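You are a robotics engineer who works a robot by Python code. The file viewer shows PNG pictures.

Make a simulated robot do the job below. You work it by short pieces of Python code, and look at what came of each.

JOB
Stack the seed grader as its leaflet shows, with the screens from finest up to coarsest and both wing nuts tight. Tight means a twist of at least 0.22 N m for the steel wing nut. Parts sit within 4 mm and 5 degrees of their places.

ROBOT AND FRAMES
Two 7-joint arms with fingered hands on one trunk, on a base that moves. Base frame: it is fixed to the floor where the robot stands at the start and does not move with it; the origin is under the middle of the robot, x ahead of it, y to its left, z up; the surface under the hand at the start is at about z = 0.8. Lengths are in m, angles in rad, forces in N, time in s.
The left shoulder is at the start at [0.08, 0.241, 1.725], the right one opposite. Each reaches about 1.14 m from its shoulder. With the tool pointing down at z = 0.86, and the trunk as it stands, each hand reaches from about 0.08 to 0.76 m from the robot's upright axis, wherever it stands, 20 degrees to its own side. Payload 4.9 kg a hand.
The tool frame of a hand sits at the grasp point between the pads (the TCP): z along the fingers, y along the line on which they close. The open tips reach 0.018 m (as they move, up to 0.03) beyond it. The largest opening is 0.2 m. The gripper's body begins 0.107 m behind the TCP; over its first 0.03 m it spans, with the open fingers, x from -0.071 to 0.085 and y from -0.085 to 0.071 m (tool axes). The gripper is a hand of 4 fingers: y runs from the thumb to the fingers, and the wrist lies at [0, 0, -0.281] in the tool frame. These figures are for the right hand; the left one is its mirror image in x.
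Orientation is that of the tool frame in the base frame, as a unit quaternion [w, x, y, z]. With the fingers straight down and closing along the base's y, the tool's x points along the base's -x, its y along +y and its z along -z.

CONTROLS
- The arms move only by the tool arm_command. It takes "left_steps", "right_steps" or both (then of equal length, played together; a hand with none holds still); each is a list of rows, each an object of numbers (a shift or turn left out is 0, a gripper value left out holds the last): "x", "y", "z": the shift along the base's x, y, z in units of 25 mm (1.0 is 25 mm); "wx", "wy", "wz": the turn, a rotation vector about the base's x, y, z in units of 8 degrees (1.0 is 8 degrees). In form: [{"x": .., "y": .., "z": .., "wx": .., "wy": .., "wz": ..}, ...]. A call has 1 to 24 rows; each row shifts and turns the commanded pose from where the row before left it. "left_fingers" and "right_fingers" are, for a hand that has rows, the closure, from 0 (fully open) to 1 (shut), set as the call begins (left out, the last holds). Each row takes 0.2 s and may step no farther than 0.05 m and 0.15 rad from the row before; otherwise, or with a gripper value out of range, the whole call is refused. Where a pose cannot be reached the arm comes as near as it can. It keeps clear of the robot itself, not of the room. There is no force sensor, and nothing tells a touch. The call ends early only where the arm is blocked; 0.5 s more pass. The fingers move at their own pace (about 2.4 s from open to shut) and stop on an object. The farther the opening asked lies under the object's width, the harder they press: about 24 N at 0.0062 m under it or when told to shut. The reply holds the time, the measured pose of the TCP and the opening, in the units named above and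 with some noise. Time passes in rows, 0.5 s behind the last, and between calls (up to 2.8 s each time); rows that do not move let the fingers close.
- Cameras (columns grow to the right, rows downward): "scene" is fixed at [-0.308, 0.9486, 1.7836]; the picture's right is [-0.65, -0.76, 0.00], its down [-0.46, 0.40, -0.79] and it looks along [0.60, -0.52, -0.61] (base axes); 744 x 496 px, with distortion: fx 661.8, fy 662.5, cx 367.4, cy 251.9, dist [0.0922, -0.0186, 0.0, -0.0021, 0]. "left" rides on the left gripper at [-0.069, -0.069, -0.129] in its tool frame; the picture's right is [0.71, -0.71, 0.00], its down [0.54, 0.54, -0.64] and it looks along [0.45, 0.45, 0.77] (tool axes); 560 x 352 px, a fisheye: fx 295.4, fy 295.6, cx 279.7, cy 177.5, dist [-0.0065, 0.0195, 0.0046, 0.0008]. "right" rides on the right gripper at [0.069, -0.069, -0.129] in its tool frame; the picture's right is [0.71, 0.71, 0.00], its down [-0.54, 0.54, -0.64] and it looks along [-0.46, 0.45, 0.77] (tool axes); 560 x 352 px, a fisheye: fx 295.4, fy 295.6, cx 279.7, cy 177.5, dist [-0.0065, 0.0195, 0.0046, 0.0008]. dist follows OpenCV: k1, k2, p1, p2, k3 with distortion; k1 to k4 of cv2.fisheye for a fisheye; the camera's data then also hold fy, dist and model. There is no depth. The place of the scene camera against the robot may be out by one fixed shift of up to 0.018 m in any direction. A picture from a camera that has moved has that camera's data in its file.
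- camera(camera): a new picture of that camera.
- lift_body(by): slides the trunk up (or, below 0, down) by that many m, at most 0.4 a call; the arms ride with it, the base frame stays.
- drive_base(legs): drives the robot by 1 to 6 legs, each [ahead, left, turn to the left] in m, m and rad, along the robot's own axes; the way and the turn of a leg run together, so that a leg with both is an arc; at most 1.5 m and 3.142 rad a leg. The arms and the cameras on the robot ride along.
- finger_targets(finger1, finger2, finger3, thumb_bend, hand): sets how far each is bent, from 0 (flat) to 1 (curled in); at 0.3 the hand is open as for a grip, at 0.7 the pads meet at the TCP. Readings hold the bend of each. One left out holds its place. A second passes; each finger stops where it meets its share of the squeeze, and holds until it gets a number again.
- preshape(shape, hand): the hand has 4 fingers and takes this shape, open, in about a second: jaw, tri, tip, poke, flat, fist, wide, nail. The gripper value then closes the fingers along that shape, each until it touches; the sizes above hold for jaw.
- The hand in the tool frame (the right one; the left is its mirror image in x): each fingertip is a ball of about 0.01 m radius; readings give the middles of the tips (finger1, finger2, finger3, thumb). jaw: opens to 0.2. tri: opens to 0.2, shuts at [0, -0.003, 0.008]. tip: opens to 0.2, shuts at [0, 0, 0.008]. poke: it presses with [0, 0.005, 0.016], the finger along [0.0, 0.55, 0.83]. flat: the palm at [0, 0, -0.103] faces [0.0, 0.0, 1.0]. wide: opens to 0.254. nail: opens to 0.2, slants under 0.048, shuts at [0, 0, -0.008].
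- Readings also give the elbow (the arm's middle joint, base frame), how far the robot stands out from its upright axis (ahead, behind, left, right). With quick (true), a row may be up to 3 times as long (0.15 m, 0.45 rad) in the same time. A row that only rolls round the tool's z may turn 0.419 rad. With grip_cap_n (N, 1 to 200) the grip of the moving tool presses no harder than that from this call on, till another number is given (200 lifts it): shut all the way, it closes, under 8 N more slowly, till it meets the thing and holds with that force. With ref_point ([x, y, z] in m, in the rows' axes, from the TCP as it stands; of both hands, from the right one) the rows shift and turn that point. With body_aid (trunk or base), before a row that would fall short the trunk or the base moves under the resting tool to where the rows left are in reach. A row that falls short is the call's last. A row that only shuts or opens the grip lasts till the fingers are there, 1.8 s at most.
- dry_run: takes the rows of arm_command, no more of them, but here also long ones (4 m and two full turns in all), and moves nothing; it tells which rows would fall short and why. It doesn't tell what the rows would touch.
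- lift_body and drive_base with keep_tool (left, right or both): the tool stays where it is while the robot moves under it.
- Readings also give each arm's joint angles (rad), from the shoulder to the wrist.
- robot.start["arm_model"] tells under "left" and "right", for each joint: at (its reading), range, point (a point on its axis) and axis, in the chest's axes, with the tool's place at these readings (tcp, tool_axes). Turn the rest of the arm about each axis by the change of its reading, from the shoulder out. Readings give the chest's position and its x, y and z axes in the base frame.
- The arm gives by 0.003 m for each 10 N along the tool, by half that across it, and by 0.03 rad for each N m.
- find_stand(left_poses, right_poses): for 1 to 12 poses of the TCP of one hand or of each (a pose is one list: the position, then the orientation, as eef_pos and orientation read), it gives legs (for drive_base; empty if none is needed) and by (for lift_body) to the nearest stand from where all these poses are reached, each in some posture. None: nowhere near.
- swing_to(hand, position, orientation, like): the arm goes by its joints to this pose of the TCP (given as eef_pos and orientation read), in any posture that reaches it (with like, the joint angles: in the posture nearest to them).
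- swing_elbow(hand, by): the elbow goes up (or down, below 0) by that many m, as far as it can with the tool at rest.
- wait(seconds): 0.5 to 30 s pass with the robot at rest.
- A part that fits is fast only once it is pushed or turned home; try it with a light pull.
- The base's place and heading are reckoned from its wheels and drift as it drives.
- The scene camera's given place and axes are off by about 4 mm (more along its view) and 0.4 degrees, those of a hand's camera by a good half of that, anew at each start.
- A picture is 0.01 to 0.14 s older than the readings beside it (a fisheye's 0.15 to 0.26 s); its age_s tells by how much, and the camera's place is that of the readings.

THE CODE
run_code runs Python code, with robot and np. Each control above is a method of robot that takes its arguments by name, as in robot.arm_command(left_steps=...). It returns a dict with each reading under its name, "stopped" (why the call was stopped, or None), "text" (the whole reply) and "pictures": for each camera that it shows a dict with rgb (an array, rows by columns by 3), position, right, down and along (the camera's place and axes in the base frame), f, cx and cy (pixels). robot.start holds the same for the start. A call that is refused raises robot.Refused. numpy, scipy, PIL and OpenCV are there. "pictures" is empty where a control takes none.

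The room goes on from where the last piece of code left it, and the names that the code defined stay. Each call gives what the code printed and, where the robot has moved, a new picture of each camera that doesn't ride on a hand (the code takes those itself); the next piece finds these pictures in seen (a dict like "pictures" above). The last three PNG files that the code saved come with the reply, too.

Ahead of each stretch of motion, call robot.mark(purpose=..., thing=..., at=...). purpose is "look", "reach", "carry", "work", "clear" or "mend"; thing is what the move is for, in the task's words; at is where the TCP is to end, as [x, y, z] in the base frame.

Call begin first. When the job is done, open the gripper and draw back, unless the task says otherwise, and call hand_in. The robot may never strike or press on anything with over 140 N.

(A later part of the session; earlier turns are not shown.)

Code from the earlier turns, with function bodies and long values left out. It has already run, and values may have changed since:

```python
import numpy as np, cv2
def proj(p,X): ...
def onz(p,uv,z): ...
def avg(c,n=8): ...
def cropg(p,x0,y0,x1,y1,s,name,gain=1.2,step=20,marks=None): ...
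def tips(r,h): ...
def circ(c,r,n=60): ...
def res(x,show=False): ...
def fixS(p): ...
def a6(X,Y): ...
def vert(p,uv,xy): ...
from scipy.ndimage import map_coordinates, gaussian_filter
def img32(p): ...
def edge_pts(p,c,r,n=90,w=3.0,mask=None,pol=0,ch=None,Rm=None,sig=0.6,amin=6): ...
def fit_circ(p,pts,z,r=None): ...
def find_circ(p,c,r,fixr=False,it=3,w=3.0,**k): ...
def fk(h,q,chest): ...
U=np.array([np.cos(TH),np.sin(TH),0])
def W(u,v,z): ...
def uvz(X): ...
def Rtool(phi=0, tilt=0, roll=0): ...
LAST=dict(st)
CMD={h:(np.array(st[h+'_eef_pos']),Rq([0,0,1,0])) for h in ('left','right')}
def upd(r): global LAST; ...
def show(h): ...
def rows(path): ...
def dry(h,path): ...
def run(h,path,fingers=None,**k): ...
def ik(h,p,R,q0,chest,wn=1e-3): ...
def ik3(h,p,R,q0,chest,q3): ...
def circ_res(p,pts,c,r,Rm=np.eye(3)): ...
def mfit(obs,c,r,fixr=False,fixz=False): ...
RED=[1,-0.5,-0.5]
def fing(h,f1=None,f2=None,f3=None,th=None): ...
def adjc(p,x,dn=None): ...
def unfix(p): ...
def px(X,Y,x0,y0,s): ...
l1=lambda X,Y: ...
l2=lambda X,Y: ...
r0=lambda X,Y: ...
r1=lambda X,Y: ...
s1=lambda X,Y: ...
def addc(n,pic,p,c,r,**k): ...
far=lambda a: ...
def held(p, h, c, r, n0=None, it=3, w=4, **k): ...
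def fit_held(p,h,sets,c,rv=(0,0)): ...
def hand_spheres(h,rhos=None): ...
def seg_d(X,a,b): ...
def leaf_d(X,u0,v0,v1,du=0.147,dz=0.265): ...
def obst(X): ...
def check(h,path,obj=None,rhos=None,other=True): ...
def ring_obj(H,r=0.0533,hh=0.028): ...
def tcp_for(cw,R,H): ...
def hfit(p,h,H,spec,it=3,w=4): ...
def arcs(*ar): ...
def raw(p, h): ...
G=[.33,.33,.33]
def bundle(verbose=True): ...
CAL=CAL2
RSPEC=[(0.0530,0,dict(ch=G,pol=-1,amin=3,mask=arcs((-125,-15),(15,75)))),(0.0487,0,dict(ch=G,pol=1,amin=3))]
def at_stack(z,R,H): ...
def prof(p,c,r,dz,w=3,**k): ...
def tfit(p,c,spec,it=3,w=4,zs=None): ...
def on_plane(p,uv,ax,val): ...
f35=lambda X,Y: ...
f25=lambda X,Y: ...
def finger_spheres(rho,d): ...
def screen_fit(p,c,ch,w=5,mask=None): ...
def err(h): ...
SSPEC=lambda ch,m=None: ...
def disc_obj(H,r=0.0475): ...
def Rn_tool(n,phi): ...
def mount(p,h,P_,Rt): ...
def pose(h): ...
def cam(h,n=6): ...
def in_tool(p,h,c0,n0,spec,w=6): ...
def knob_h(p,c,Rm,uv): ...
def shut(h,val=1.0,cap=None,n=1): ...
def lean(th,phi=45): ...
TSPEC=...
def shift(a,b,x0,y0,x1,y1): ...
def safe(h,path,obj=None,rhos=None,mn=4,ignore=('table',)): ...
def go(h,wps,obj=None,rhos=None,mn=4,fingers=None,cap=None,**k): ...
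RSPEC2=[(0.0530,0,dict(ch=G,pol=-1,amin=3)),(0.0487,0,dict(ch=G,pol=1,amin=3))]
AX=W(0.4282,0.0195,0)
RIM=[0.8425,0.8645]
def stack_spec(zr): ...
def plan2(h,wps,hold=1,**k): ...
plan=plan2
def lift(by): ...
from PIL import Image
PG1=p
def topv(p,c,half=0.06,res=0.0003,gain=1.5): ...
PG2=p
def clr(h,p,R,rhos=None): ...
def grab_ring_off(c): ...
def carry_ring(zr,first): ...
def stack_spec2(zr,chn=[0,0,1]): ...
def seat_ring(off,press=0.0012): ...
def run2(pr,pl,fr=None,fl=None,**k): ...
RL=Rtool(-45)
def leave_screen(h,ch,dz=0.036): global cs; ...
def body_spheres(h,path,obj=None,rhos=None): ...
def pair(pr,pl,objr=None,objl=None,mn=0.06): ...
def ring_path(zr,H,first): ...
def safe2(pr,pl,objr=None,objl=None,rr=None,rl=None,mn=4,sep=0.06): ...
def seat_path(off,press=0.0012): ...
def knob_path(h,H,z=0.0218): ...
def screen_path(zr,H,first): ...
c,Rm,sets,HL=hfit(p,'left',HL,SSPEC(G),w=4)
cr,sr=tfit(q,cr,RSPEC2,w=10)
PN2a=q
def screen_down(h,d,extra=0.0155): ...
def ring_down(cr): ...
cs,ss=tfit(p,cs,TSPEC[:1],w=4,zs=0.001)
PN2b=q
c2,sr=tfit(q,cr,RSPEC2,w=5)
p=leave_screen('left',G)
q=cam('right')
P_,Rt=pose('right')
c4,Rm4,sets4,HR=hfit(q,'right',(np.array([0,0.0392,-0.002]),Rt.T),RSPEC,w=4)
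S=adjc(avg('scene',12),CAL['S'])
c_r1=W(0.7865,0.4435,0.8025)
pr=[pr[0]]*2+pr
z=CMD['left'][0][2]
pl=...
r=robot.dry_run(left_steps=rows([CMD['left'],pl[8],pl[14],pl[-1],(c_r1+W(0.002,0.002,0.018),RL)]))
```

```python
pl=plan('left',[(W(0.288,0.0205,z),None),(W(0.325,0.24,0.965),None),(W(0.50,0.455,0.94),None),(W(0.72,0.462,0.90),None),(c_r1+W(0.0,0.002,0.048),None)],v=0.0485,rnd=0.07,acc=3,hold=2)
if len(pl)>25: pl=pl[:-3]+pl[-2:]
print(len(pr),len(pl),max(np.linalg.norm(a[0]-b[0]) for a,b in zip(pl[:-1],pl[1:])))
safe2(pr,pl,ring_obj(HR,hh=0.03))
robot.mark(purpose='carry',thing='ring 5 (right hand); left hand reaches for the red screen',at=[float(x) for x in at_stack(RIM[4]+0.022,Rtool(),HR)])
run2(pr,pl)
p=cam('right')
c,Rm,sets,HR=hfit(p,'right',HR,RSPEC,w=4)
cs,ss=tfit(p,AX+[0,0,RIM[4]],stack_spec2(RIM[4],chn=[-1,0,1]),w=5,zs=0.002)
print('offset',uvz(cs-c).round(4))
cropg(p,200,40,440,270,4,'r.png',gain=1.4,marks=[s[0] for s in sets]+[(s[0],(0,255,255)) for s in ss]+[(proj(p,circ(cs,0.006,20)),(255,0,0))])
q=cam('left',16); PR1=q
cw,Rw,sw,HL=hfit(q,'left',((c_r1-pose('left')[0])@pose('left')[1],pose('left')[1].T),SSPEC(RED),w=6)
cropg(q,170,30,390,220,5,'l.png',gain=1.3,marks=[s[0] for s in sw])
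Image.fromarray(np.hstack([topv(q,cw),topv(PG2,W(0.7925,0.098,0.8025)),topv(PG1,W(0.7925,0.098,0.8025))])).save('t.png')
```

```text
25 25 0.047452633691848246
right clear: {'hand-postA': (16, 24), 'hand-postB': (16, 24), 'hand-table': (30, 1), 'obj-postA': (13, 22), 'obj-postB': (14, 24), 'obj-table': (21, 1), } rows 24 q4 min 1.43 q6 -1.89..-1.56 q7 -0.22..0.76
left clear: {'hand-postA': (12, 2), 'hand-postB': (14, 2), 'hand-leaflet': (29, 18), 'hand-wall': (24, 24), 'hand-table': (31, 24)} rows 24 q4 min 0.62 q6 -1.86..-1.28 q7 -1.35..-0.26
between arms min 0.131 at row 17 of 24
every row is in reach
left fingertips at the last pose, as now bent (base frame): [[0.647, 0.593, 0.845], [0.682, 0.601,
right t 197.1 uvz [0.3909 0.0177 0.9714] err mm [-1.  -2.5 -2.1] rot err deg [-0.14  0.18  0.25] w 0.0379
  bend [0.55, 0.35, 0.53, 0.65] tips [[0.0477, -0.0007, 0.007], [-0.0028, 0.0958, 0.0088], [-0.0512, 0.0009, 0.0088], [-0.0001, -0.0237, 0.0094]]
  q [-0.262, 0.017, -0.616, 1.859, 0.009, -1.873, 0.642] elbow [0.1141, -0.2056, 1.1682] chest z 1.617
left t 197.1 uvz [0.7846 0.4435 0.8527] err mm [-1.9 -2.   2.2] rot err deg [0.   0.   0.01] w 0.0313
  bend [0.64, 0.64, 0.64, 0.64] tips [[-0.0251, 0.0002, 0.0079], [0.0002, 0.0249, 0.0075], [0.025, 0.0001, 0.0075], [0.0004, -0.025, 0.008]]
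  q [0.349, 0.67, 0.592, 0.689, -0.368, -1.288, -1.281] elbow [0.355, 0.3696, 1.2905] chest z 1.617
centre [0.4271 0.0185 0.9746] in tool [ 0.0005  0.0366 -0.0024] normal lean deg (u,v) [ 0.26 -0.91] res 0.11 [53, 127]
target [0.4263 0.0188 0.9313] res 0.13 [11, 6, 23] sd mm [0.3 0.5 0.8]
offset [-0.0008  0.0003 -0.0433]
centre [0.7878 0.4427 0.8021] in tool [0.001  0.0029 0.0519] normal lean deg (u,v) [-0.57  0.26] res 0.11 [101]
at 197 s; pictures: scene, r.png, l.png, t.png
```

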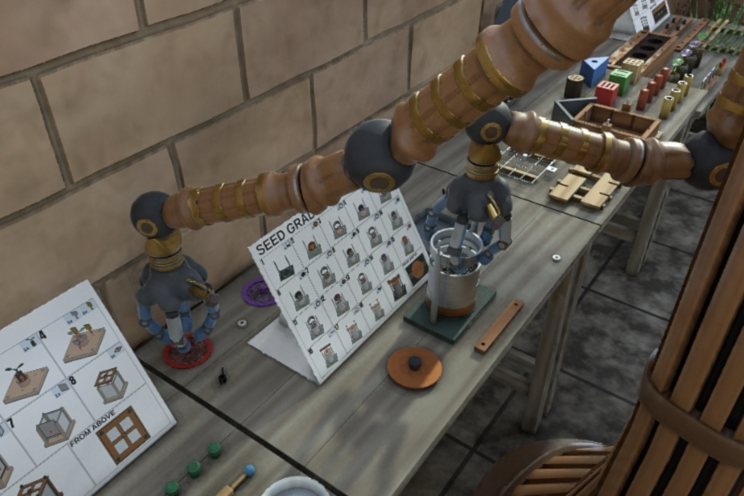

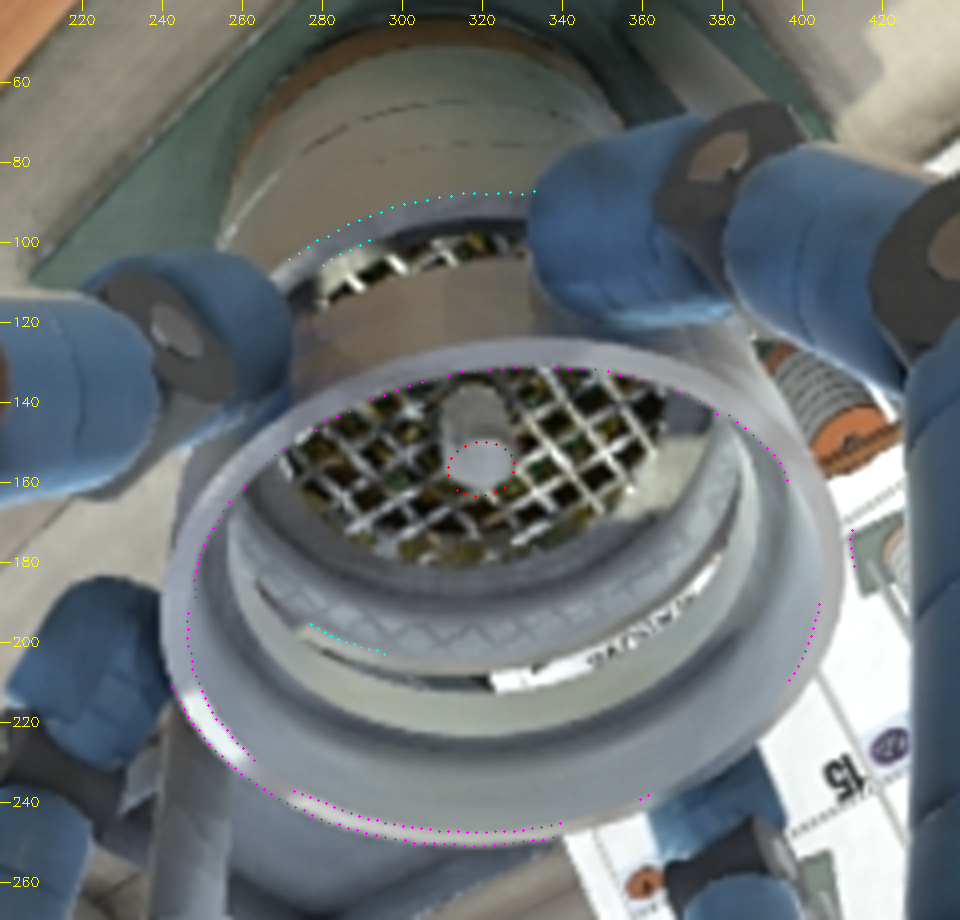

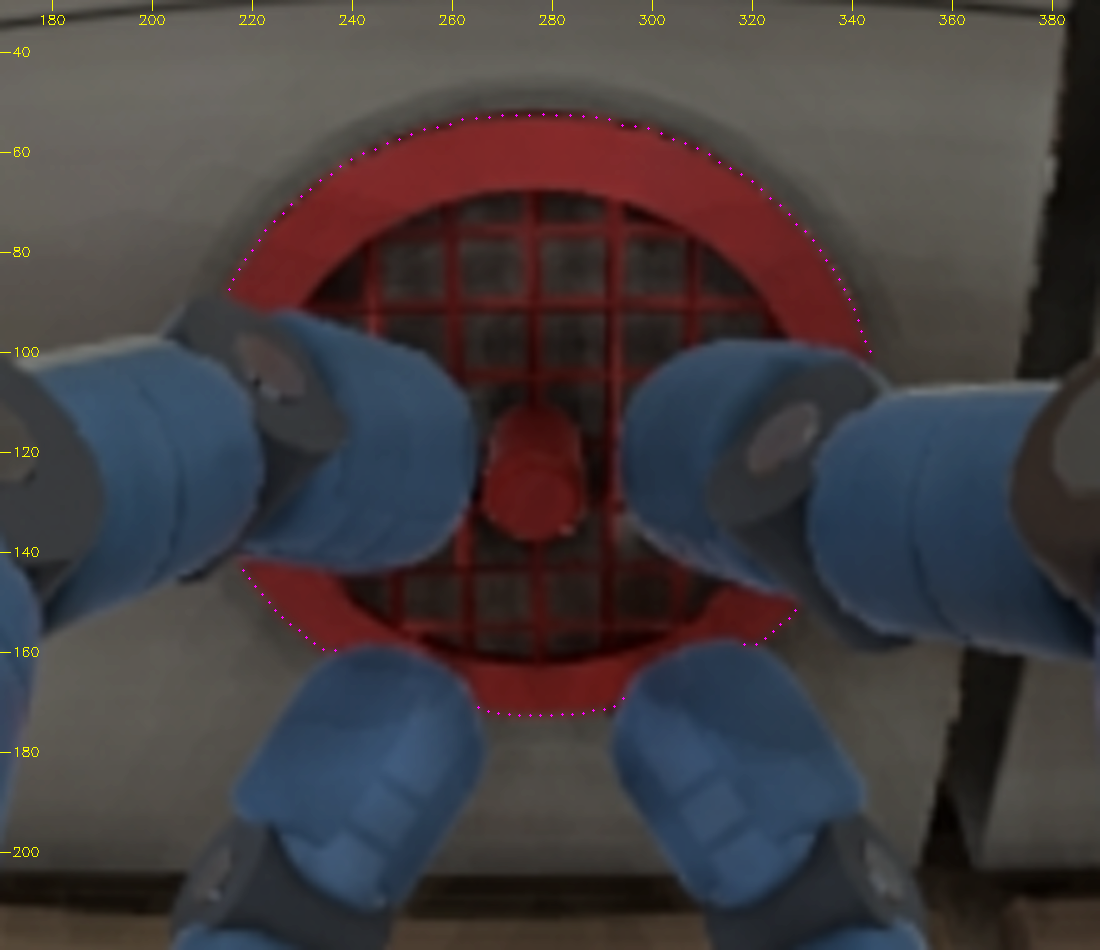

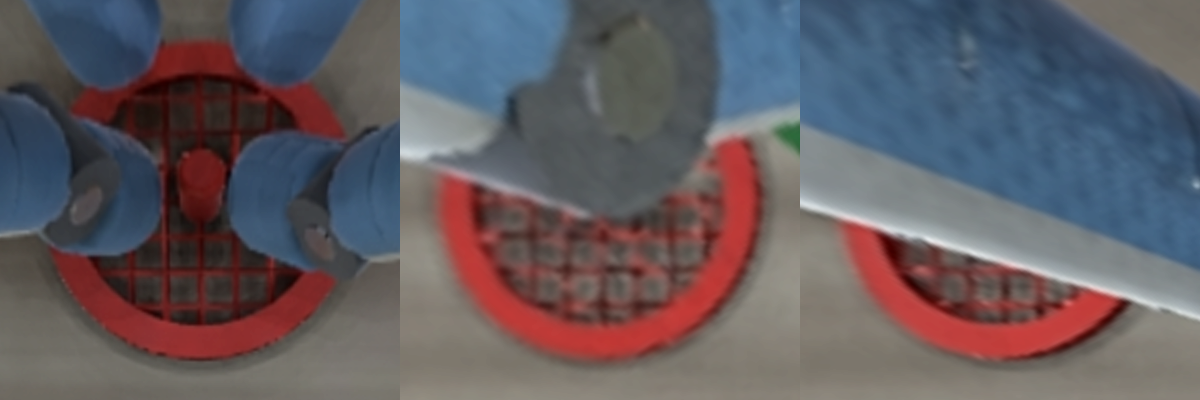

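```python
spec=[(0.0530,0,dict(ch=G,pol=0,amin=6,mask=arcs((-85,-5)))),(0.0487,0,dict(ch=G,pol=1,amin=6,mask=arcs((115,145)))),(0.0530,0,dict(ch=[-1,0,1],pol=-1,amin=2,mask=arcs((118,175)))),(0.0487,0,dict(ch=G,pol=1,amin=4,mask=arcs((-90,-5))))]
cs,ss=tfit(p,cs,spec,w=2.5,zs=0.002)
print('offset',uvz(cs-c).round(4))
cropg(p,250,70,390,220,7,'r.png',gain=1.4,marks=[(s[0],(0,255,255)) for s in ss]+[(proj(p,circ(cs,r_,90)),(255,0,0)) for r_ in (0.0487,0.053)])
```

```text
target [0.4266 0.0186 0.9305] res 0.19 [35, 7, 23, 11] sd mm [0.2 0.3 0.3]
offset [-0.0005  0.0001 -0.0441]
at 197 s; pictures: r.png
```

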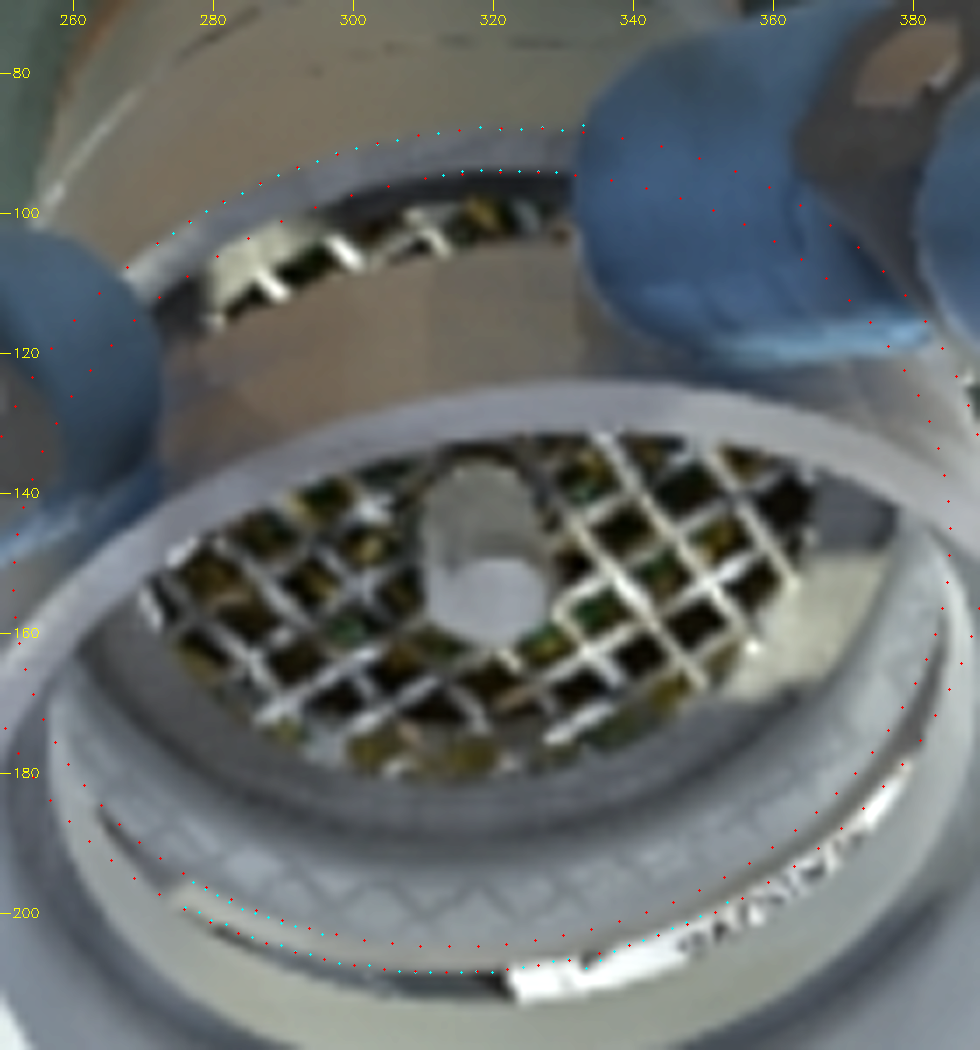

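```python
pr=seat_path(cs-c,press=0.0008); pl=knob_path('left',HL,z=0.0235)
safe2(pr,pl)
run2(pr,pl)
p=cam('right')
c,Rm,sets,HR=hfit(p,'right',HR,RSPEC,w=4)
print('rim rel. to lower rim',uvz(c-cs).round(4))
cropg(p,200,40,440,270,4,'r.png',gain=1.4,marks=[s[0] for s in sets])
q=cam('left')
cw,Rw,sw,HL=hfit(q,'left',((cw-pose('left')[0])@pose('left')[1],pose('left')[1].T),SSPEC(RED),w=5)
cropg(q,170,30,390,220,4,'l.png',gain=1.5,marks=[s[0] for s in sw])
```

```text
right clear: {'hand-postA': (14, 7), 'hand-postB': (15, 7)} rows 7 q4 min 1.82 q6 -1.88..-1.82 q7 0.64..0.65
left clear: {'hand-wall': (23, 8), 'hand-table': (3, 8)} rows 8 q4 min 0.44 q6 -1.27..-1.14 q7 -1.28..-1.24
between arms min 0.136 at row 0 of 8
every row is in reach
left fingertips at the last pose, as now bent (base frame): [[0.649, 0.592, 0.817], [0.683, 0.6, 0
right t 199.7 uvz [0.3928 0.0186 0.9507] err mm [ 1.4 -1.7  0.1] rot err deg [-0.23  0.11  0.25] w 0.0379
  bend [0.55, 0.35, 0.53, 0.65] tips [[0.0477, -0.0007, 0.007], [-0.0028, 0.0958, 0.0088], [-0.0512, 0.0009, 0.0088], [-0.0001, -0.0237, 0.0094]]
  q [-0.262, 0.009, -0.614, 1.815, 0.002, -1.822, 0.639] elbow [0.1092, -0.2044, 1.171] chest z 1.617
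left t 199.7 uvz [0.7861 0.4425 0.8253] err mm [-1.6 -1.5  3.2] rot err deg [0.   0.   0.01] w 0.0313
  bend [0.64, 0.64, 0.64, 0.64] tips [[-0.0251, 0.0002, 0.0079], [0.0002, 0.0249, 0.0075], [0.025, 0.0001, 0.0075], [0.0004, -0.025, 0.008]]
  q [0.414, 0.733, 0.569, 0.48, -0.401, -1.159, -1.243] elbow [0.3715, 0.3951, 1.3064] chest z 1.617
centre [0.4288 0.0191 0.9542] in tool [ 0.0004  0.0366 -0.0025] normal lean deg (u,v) [ 0.18 -0.22] res 0.11 [51, 119]
rim rel. to lower rim [0.0022 0.0006 0.0237]
centre [0.7861 0.4436 0.8024] in tool [ 0.0007 -0.0001  0.0228] normal lean deg (u,v) [-0.11  0.06] res 0.2 [88]
at 200 s; pictures: scene, r.png, l.png
```

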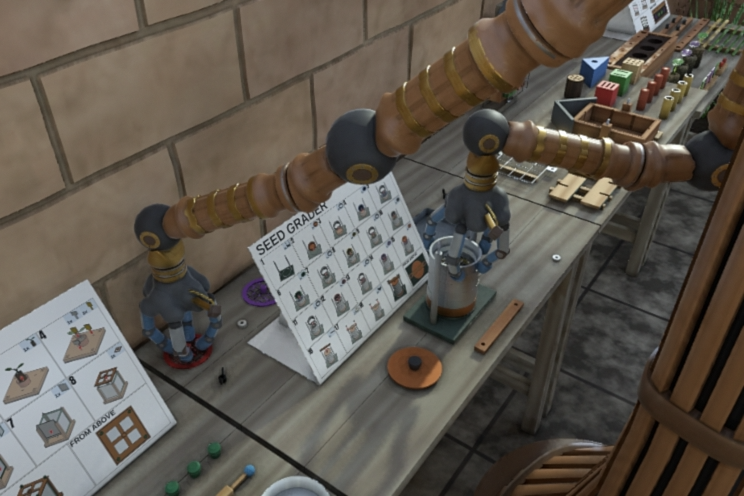

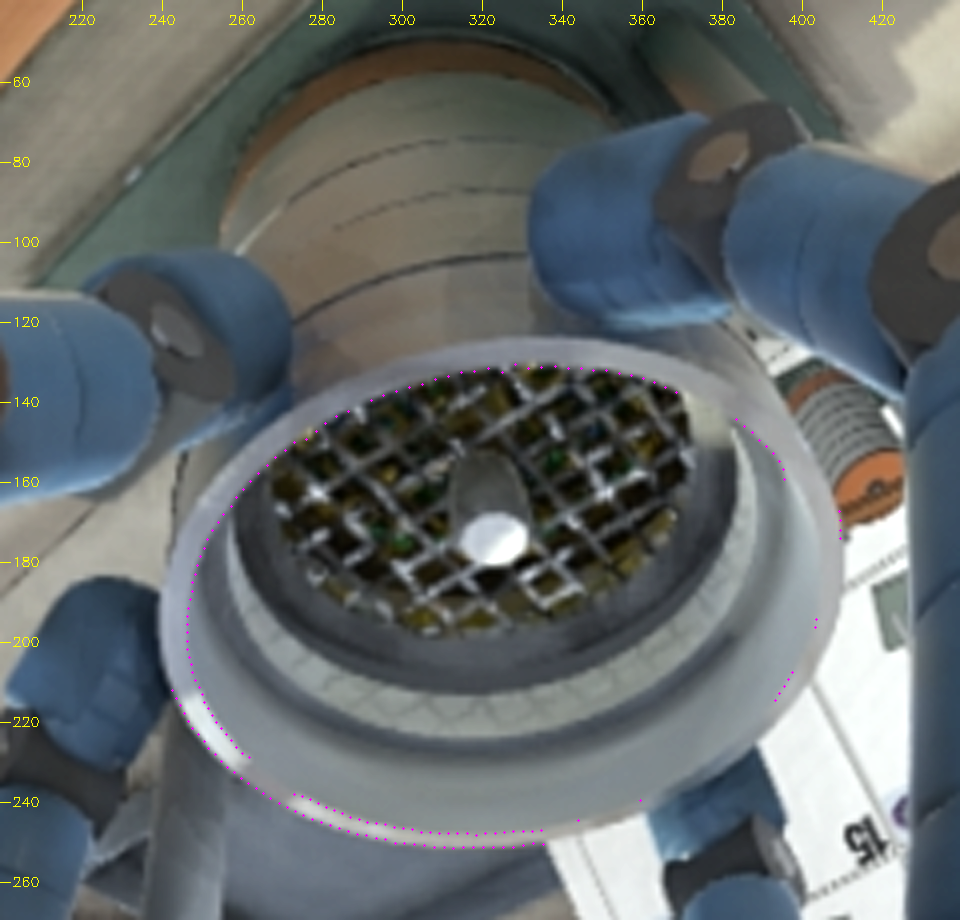

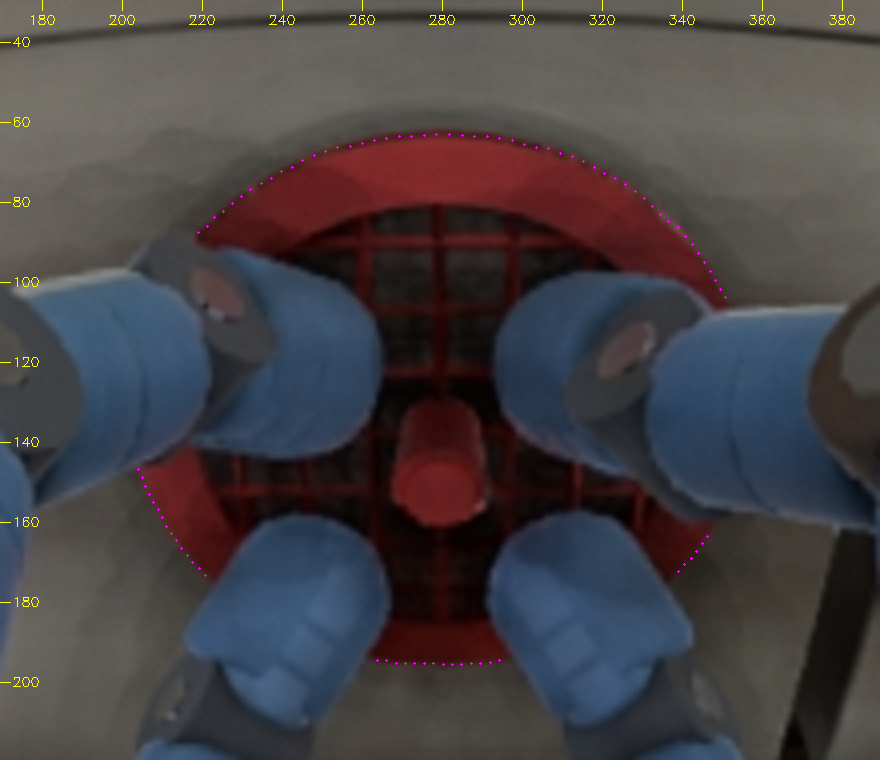

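```python
tl=CMD['left'][0]+pose('left')[1]@(HL[0]-np.array([0.0008,0.0005,0.0216]))
pl=plan('left',[(tl,None)],n=2,hold=0); pl+=[pl[-1]]*2
pr=plan('right',[(CMD['right'][0]+[0,0,-0.0012],None)],n=2,hold=0)
run('right',pr)
robot.mark(purpose='reach',thing='red screen',at=[float(x) for x in cw+[0,0,0.0215]])
run('left',pl,fingers=1.0,grip_cap_n=7)
robot.mark(purpose='clear',thing='ring 5',at=[float(x) for x in CMD['right'][0]+[0,0,0.047]])
fing('right',0.505,0.29,0.505,0.61)
p=cam('right'); c3,ss=tfit(p,c,RSPEC2[1:],w=4)
cropg(p,200,40,440,270,4,'r.png',gain=1.4,marks=[s[0] for s in ss])
q=cam('left'); show('left')
cw,Rw,sw,HL=hfit(q,'left',(np.array([0.001,0.001,0.0216]),HL[1]),SSPEC(RED),w=5)
cropg(q,170,30,390,220,4,'l.png',gain=1.5,marks=[s[0] for s in sw])
# wing nut 2 from the two right-hand pictures
cropg(PN2a,360,150,420,220,12,'t.png',gain=1.6,step=10)
```

```text
right t 200.4 uvz [0.393  0.0187 0.9502] err mm [ 1.6 -1.5  0.8] rot err deg [-0.16  0.02  0.25] w 0.0379
  bend [0.55, 0.35, 0.53, 0.65] tips [[0.0477, -0.0007, 0.007], [-0.0028, 0.0958, 0.0088], [-0.0512, 0.0009, 0.0088], [-0.0001, -0.0237, 0.0094]]
  q [-0.262, 0.009, -0.614, 1.812, 0.002, -1.819, 0.639] elbow [0.1091, -0.2085, 1.1708] chest z 1.6171
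left t 201.9 uvz [0.7857 0.4418 0.8248] err mm [-1.5 -2.5  3.9] rot err deg [0.   0.   0.01] w 0.0063
  bend [0.68, 0.67, 0.68, 0.69] tips [[-0.0152, 0.0006, 0.0081], [0.0, 0.0153, 0.0092], [0.0139, -0.0008, 0.0088], [-0.0002, -0.0133, 0.0085]]
  q [0.415, 0.731, 0.567, 0.48, -0.401, -1.157, -1.243] elbow [0.3706, 0.3933, 1.308] chest z 1.617
bend [0.5, 0.29, 0.5, 0.6] tips [[0.0605, -0.0005, 0.0076], [-0.0002, 0.1121, 0.0065], [-0.0585, 0.0002, 0.0082], [-0.0001, -0.0332, 0.0073]] w 0.0535 fingers
target [0.428  0.0185 0.9534] res 0.19 [115] sd mm [0.1 0.1 0.2]
left t 203.1 uvz [0.7856 0.4422 0.8242] err mm [-1.6 -2.1  3.4] rot err deg [-0.06  0.09  0.02] w 0.0063
  bend [0.68, 0.67, 0.68, 0.69] tips [[-0.0152, 0.0006, 0.0081], [-0.0005, 0.015, 0.0086], [0.0139, -0.0008, 0.0088], [-0.0002, -0.0133, 0.0085]]
  q [0.415, 0.73, 0.569, 0.482, -0.401, -1.157, -1.244] elbow [0.3694, 0.3915, 1.3081] chest z 1.617
centre [0.7868 0.4414 0.8014] in tool [0.0003 0.0014 0.0228] normal lean deg (u,v) [-0.42  0.33] res 0.11 [88]
at 203 s; pictures: scene, r.png, l.png, t.png
```

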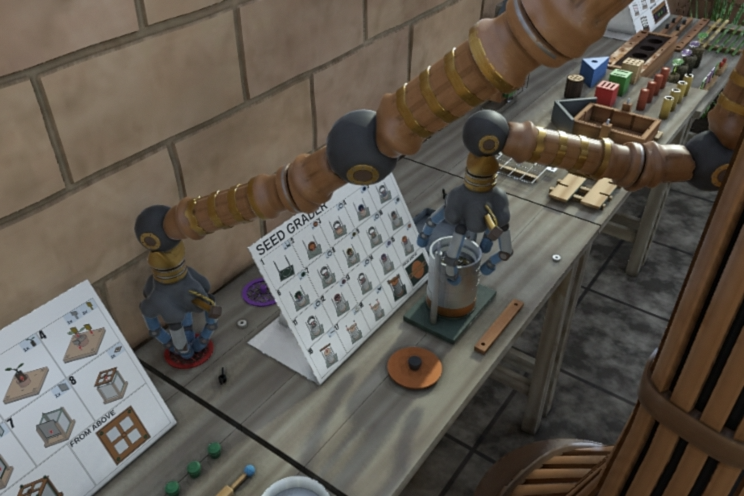

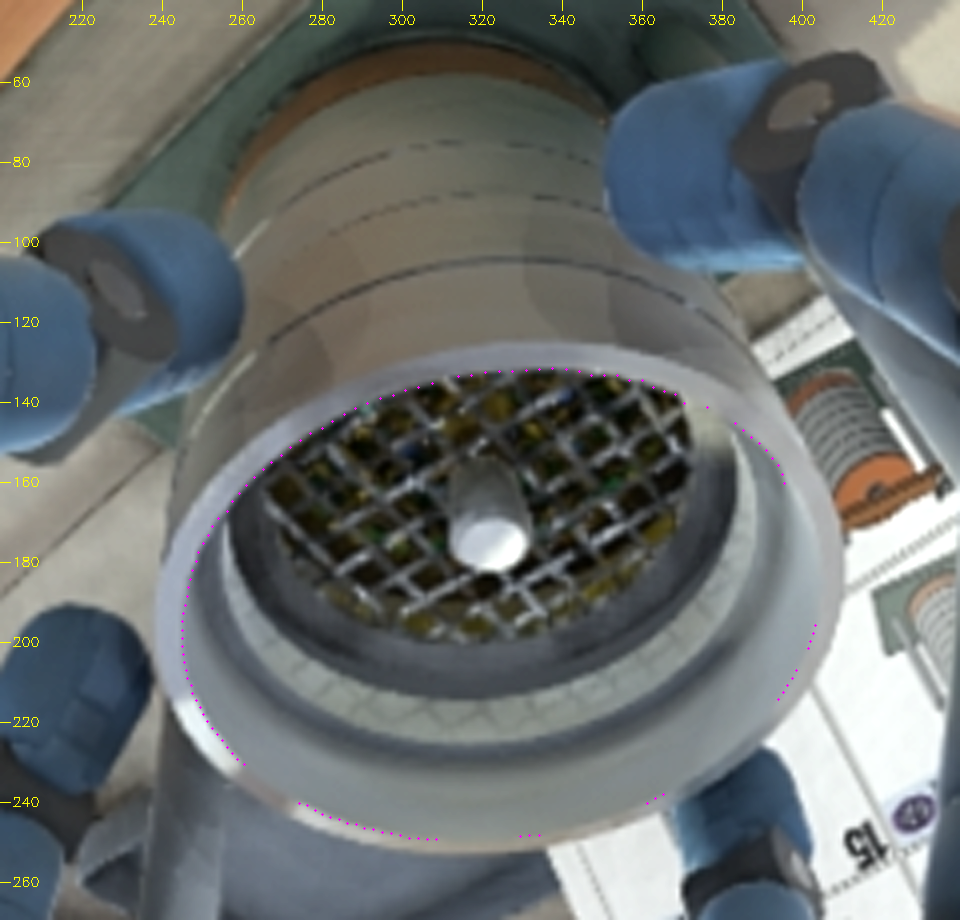

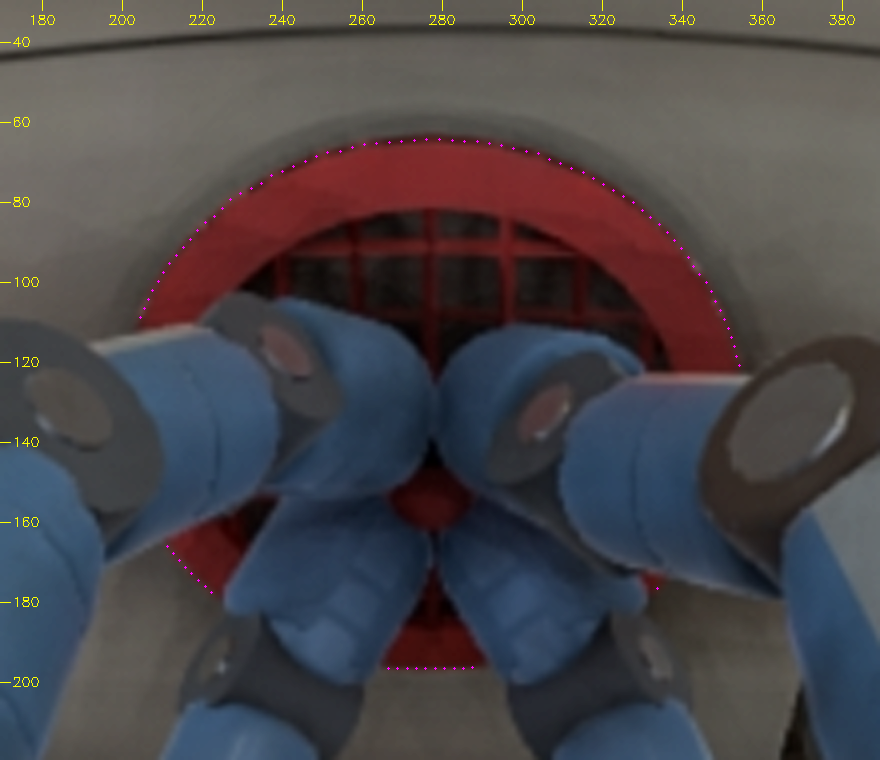

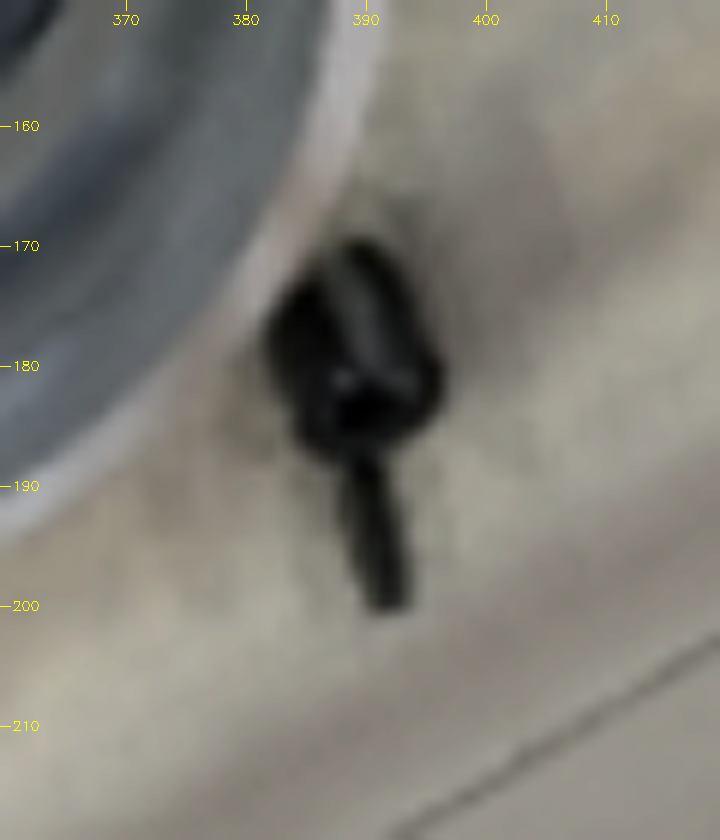

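```python
RIM.append(0.953)
robot.mark(purpose='carry',thing='red screen',at=[float(x) for x in AX+[0,0,RIM[5]+0.006]])
go('left',[(CMD['left'][0]+W(-0.003,0.001,0.016),None)],v=0.008,acc=2)
q=cam('left')
cw,Rw,sw,HL=hfit(q,'left',HL,SSPEC(RED),w=6)
for nm,XY,zs in (('boss top',(365,410),(0.809,0.812)),('far wing tip',(390,605),(0.815,0.82)),('near wing tip',(370,370),(0.815,0.82)),('base',(335,300),(0.80,))):
    print(nm,[uvz(onz(PN2a,np.array([px(*XY,360,150,12)]),z)).round(4) for z in zs])
cropg(PN2b,370,185,430,255,12,'t.png',gain=1.6,step=10)
```

```text
clear: {'hand-wall': (24, 1), 'hand-table': (3, 1)} rows 5 q4 min 0.45 q6 -1.23..-1.14 q7 -1.26..-1.24
left t 204.9 uvz [0.7837 0.4439 0.8402] err mm [-0.5 -1.4  3.3] rot err deg [0.   0.   0.01] w 0.0064
  bend [0.68, 0.67, 0.68, 0.69] tips [[-0.0152, 0.0006, 0.0081], [0.0003, 0.0155, 0.0083], [0.0139, -0.0008, 0.0088], [-0.0002, -0.0133, 0.0085]]
  q [0.368, 0.681, 0.579, 0.632, -0.37, -1.246, -1.269] elbow [0.3582, 0.3709, 1.2927] chest z 1.617
centre [0.7844 0.4427 0.8176] in tool [0.0001 0.0013 0.0235] normal lean deg (u,v) [-0.43  0.92] res 0.2 [89]
boss top [array([ 0.6633, -0.3531,  0.809 ]), array([ 0.6603, -0.3523,  0.812 ])]
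far wing tip [array([ 0.6797, -0.3617,  0.815 ]), array([ 0.6742, -0.3603,  0.82  ])]
near wing tip [array([ 0.6538, -0.349 ,  0.815 ]), array([ 0.6489, -0.3478,  0.82  ])]
base [array([ 0.6589, -0.3506,  0.8   ])]
at 205 s; pictures: scene, t.png
```

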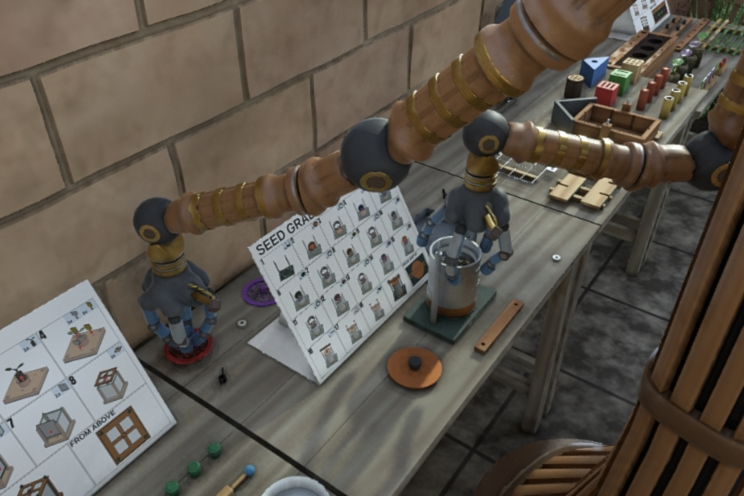

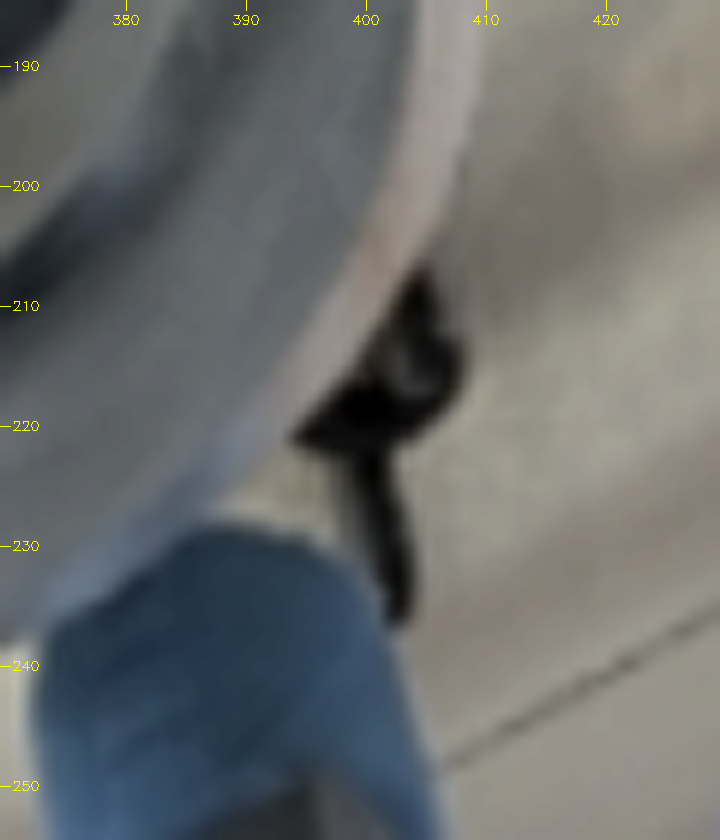

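```python
A=np.array(Image.open('l.png')); cropg(q,170,30,390,220,4,'t2.png',gain=1.5); B=np.array(Image.open('t2.png'))
Image.fromarray(np.vstack([A[100:560],B[100:560]])).save('t.png')
import os; os.remove('t2.png')
for nm,I in (('before',A),('after',B)):
    r_=I[:,:,0].astype(float)-I[:,:,1]
    col=r_[:,400:420].mean(1); g=np.gradient(gaussian_filter(col,2))
    print(nm,'outer edge',120+g[120:160].argmax(),'inner edge',190+g[190:230].argmin(),'bar',235+gaussian_filter(col,2)[235:265].argmax())
```

```text
before outer edge 138 inner edge 210 bar 246
after outer edge 140 inner edge 211 bar 247
at 205 s; pictures: t.png
```

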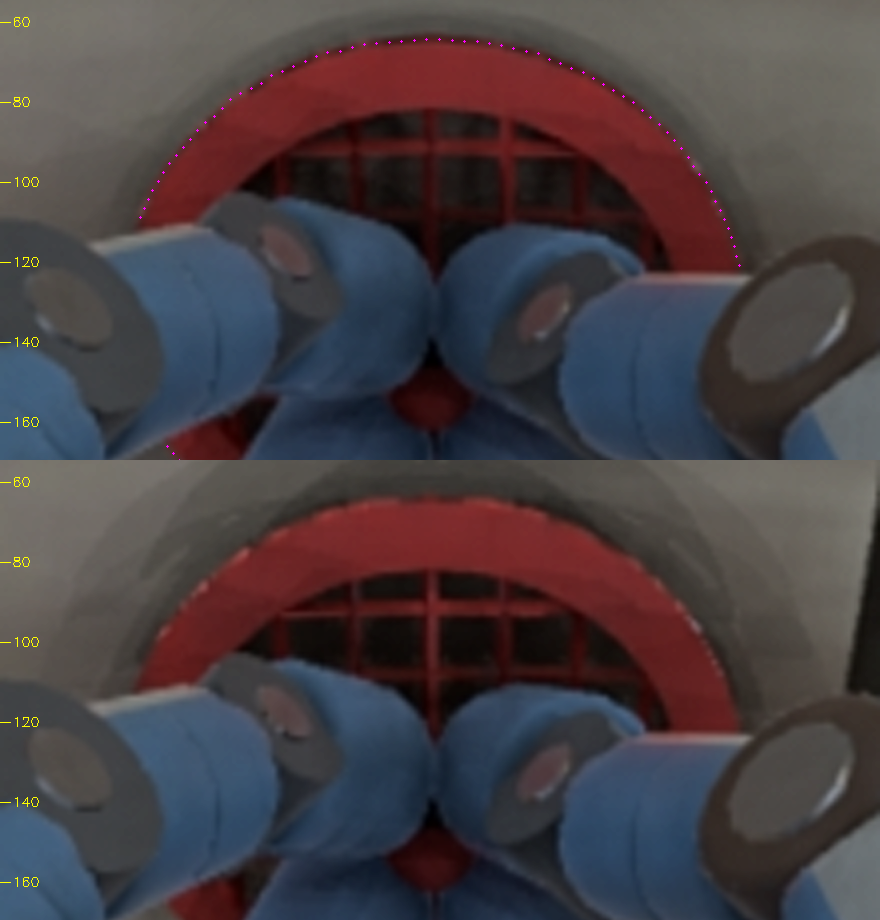

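```python
cr=W(0.5606,-0.3652,0.829)
P0=CMD['right'][0]; z=P0[2]+0.048
pr=plan('right',[(P0+[0,0,0.047],None),(W(0.272,0.0205,z),None),(W(0.262,-0.11,z),None),(W(0.37,-0.29,0.94),None),(cr-0.039*U+[0,0,0.05]+W(0,0.0015,0),None)],v=0.042,rnd=0.045,acc=3,hold=2)
hov=at_stack(RIM[5]+0.015,RL,HL); z=hov[2]+0.005
pl=plan('left',[(W(0.73,0.46,0.895),None),(W(0.50,0.45,0.95),None),(W(0.325,0.23,z),None),(W(0.285,0.0195,z),None),(hov+W(0.0012,0.0008,-0.003),None)],v=0.047,rnd=0.07,acc=3,hold=2)
print(len(pr),len(pl))
safe2(pr,pl,None,disc_obj(HL),sep=0.05)
assert max(len(pr),len(pl))<=25
robot.mark(purpose='carry',thing='red screen (left hand); right hand reaches for ring 6',at=[float(x) for x in AX+[0,0,RIM[5]+0.007]])
run2(pr,pl)
p=cam('left')
c,Rm,sets,HL=hfit(p,'left',HL,SSPEC(RED),w=4)
cs,ss=tfit(p,AX+[0,0,RIM[5]],TSPEC,w=6,zs=0.002)
print('offset',uvz(cs-c).round(4))
cropg(p,170,10,400,220,4,'l.png',gain=1.2,marks=[s[0] for s in sets]+[(s[0],(0,255,255)) for s in ss])
q=cam('right',12); PN2c=q; cr,sr=tfit(q,cr,RSPEC2,w=8)
cropg(q,200,10,520,290,3,'r.png',gain=1.4,marks=[s[0] for s in sr])
```

```text
22 26
right clear: {'hand-postA': (16, 1), 'hand-postB': (16, 1)} rows 21 q4 min 1.52 q6 -1.94..-1.63 q7 -0.26..0.66
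left clear: {'hand-postA': (22, 21), 'hand-postB': (22, 21), 'hand-leaflet': (26, 5), 'hand-wall': (32, 1), 'hand-table': (23, 1), 'obj-postA': (20, 25), 'obj-postB': (20, 23), 'obj-table': (15, 1), } rows 25 q4 min 0.67 q6 -1.91..-1.27 q7 -1.36..0.22
between arms min 0.083 at row 5 of 25
every row is in reach
left fingertips at the last pose, as now bent (base frame): [[0.402, 0.105, 0.983], [0.422, 0.11, 
Traceback (most recent call last):
  File "code132", line 8, in <module>
    assert max(len(pr),len(pl))<=25
           ^^^^^^^^^^^^^^^^^^^^^^^^
AssertionError
at 205 s; pictures: scene
```

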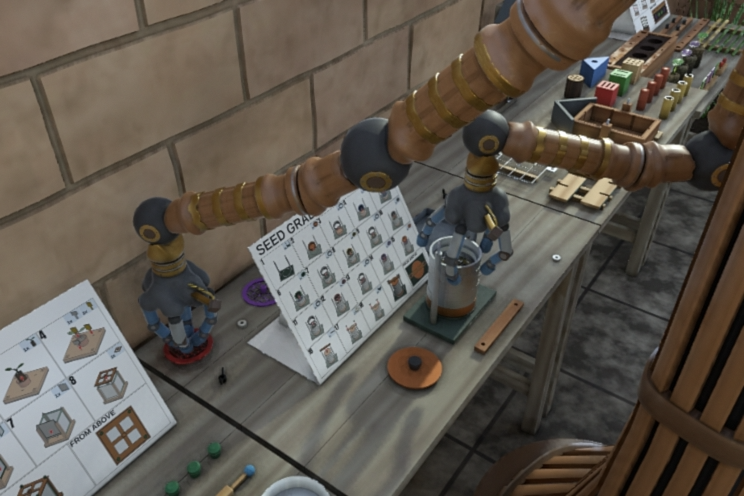

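```python
def fit24(h,wps,**k):
    p_=plan(h,wps,**k)
    if len(p_)>25:
        p_=plan(h,wps,n=24-k.get('hold',1),**k)
    assert len(p_)<=25 and max(np.linalg.norm(a[0]-b[0]) for a,b in zip(p_[:-1],p_[1:]))<0.0499
    return p_
pl=fit24('left',[(W(0.73,0.46,0.895),None),(W(0.50,0.45,0.95),None),(W(0.325,0.23,z),None),(W(0.285,0.0195,z),None),(hov+W(0.0012,0.0008,-0.003),None)],v=0.047,rnd=0.07,acc=3,hold=2)
safe2(pr,pl,None,disc_obj(HL),sep=0.05)
robot.mark(purpose='carry',thing='red screen (left hand); right hand reaches for ring 6',at=[float(x) for x in AX+[0,0,RIM[5]+0.007]])
run2(pr,pl)
p=cam('left')
c,Rm,sets,HL=hfit(p,'left',HL,SSPEC(RED),w=4)
cs,ss=tfit(p,AX+[0,0,RIM[5]],TSPEC,w=6,zs=0.002)
print('offset',uvz(cs-c).round(4))
cropg(p,170,10,400,220,4,'l.png',gain=1.2,marks=[s[0] for s in sets]+[(s[0],(0,255,255)) for s in ss])
q=cam('right',12); PN2c=q; cr,sr=tfit(q,cr,RSPEC2,w=8)
cropg(q,200,10,520,290,3,'r.png',gain=1.4,marks=[s[0] for s in sr])
```

```text
right clear: {'hand-postA': (16, 1), 'hand-postB': (16, 1)} rows 21 q4 min 1.52 q6 -1.94..-1.63 q7 -0.26..0.66
left clear: {'hand-postA': (22, 21), 'hand-postB': (22, 21), 'hand-leaflet': (25, 5), 'hand-wall': (32, 1), 'hand-table': (23, 1), 'obj-postA': (20, 24), 'obj-postB': (20, 22), 'obj-table': (15, 1), } rows 24 q4 min 0.67 q6 -1.91..-1.27 q7 -1.36..0.22
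between arms min 0.080 at row 5 of 24
every row is in reach
left fingertips at the last pose, as now bent (base frame): [[0.402, 0.105, 0.983], [0.423, 0.11, 
right t 210.8 uvz [ 0.5219 -0.3659  0.8763] err mm [ 0.3 -2.2 -2.7] rot err deg [-0.07  0.09  0.25] w 0.0533
  bend [0.5, 0.28, 0.5, 0.6] tips [[0.0605, -0.0005, 0.0076], [-0.0004, 0.1124, 0.0069], [-0.0585, 0.0002, 0.0082], [-0.0001, -0.0332, 0.0073]]
  q [-0.075, 0.122, 0.07, 1.501, -0.01, -1.621, -0.234] elbow [0.1757, -0.2384, 1.1801] chest z 1.6181
left t 210.8 uvz [0.4267 0.0198 0.9907] err mm [-1.7 -1.3  2.2] rot err deg [0.   0.   0.01] w 0.0064
  bend [0.68, 0.67, 0.68, 0.69] tips [[-0.0152, 0.0006, 0.0081], [0.0003, 0.0155, 0.0083], [0.0139, -0.0008, 0.0088], [-0.0002, -0.0133, 0.0085]]
  q [0.01, -0.223, -0.309, 2.126, -0.072, -1.909, -0.286] elbow [0.0206, 0.2293, 1.1725] chest z 1.6181
centre [0.4278 0.0197 0.9659] in tool [0.0005 0.0014 0.025 ] normal lean deg (u,v) [-0.01  0.74] res 0.2 [91]
target [0.4288 0.0208 0.9521] res 0.2 [58, 72] sd mm [0.1 0.1 0.5]
offset [ 0.001   0.0011 -0.0139]
target [ 0.5624 -0.3631  0.8287] res 0.11 [141, 167] sd mm [0.1 0.1 0.1]
at 211 s; pictures: scene, l.png, r.png
```

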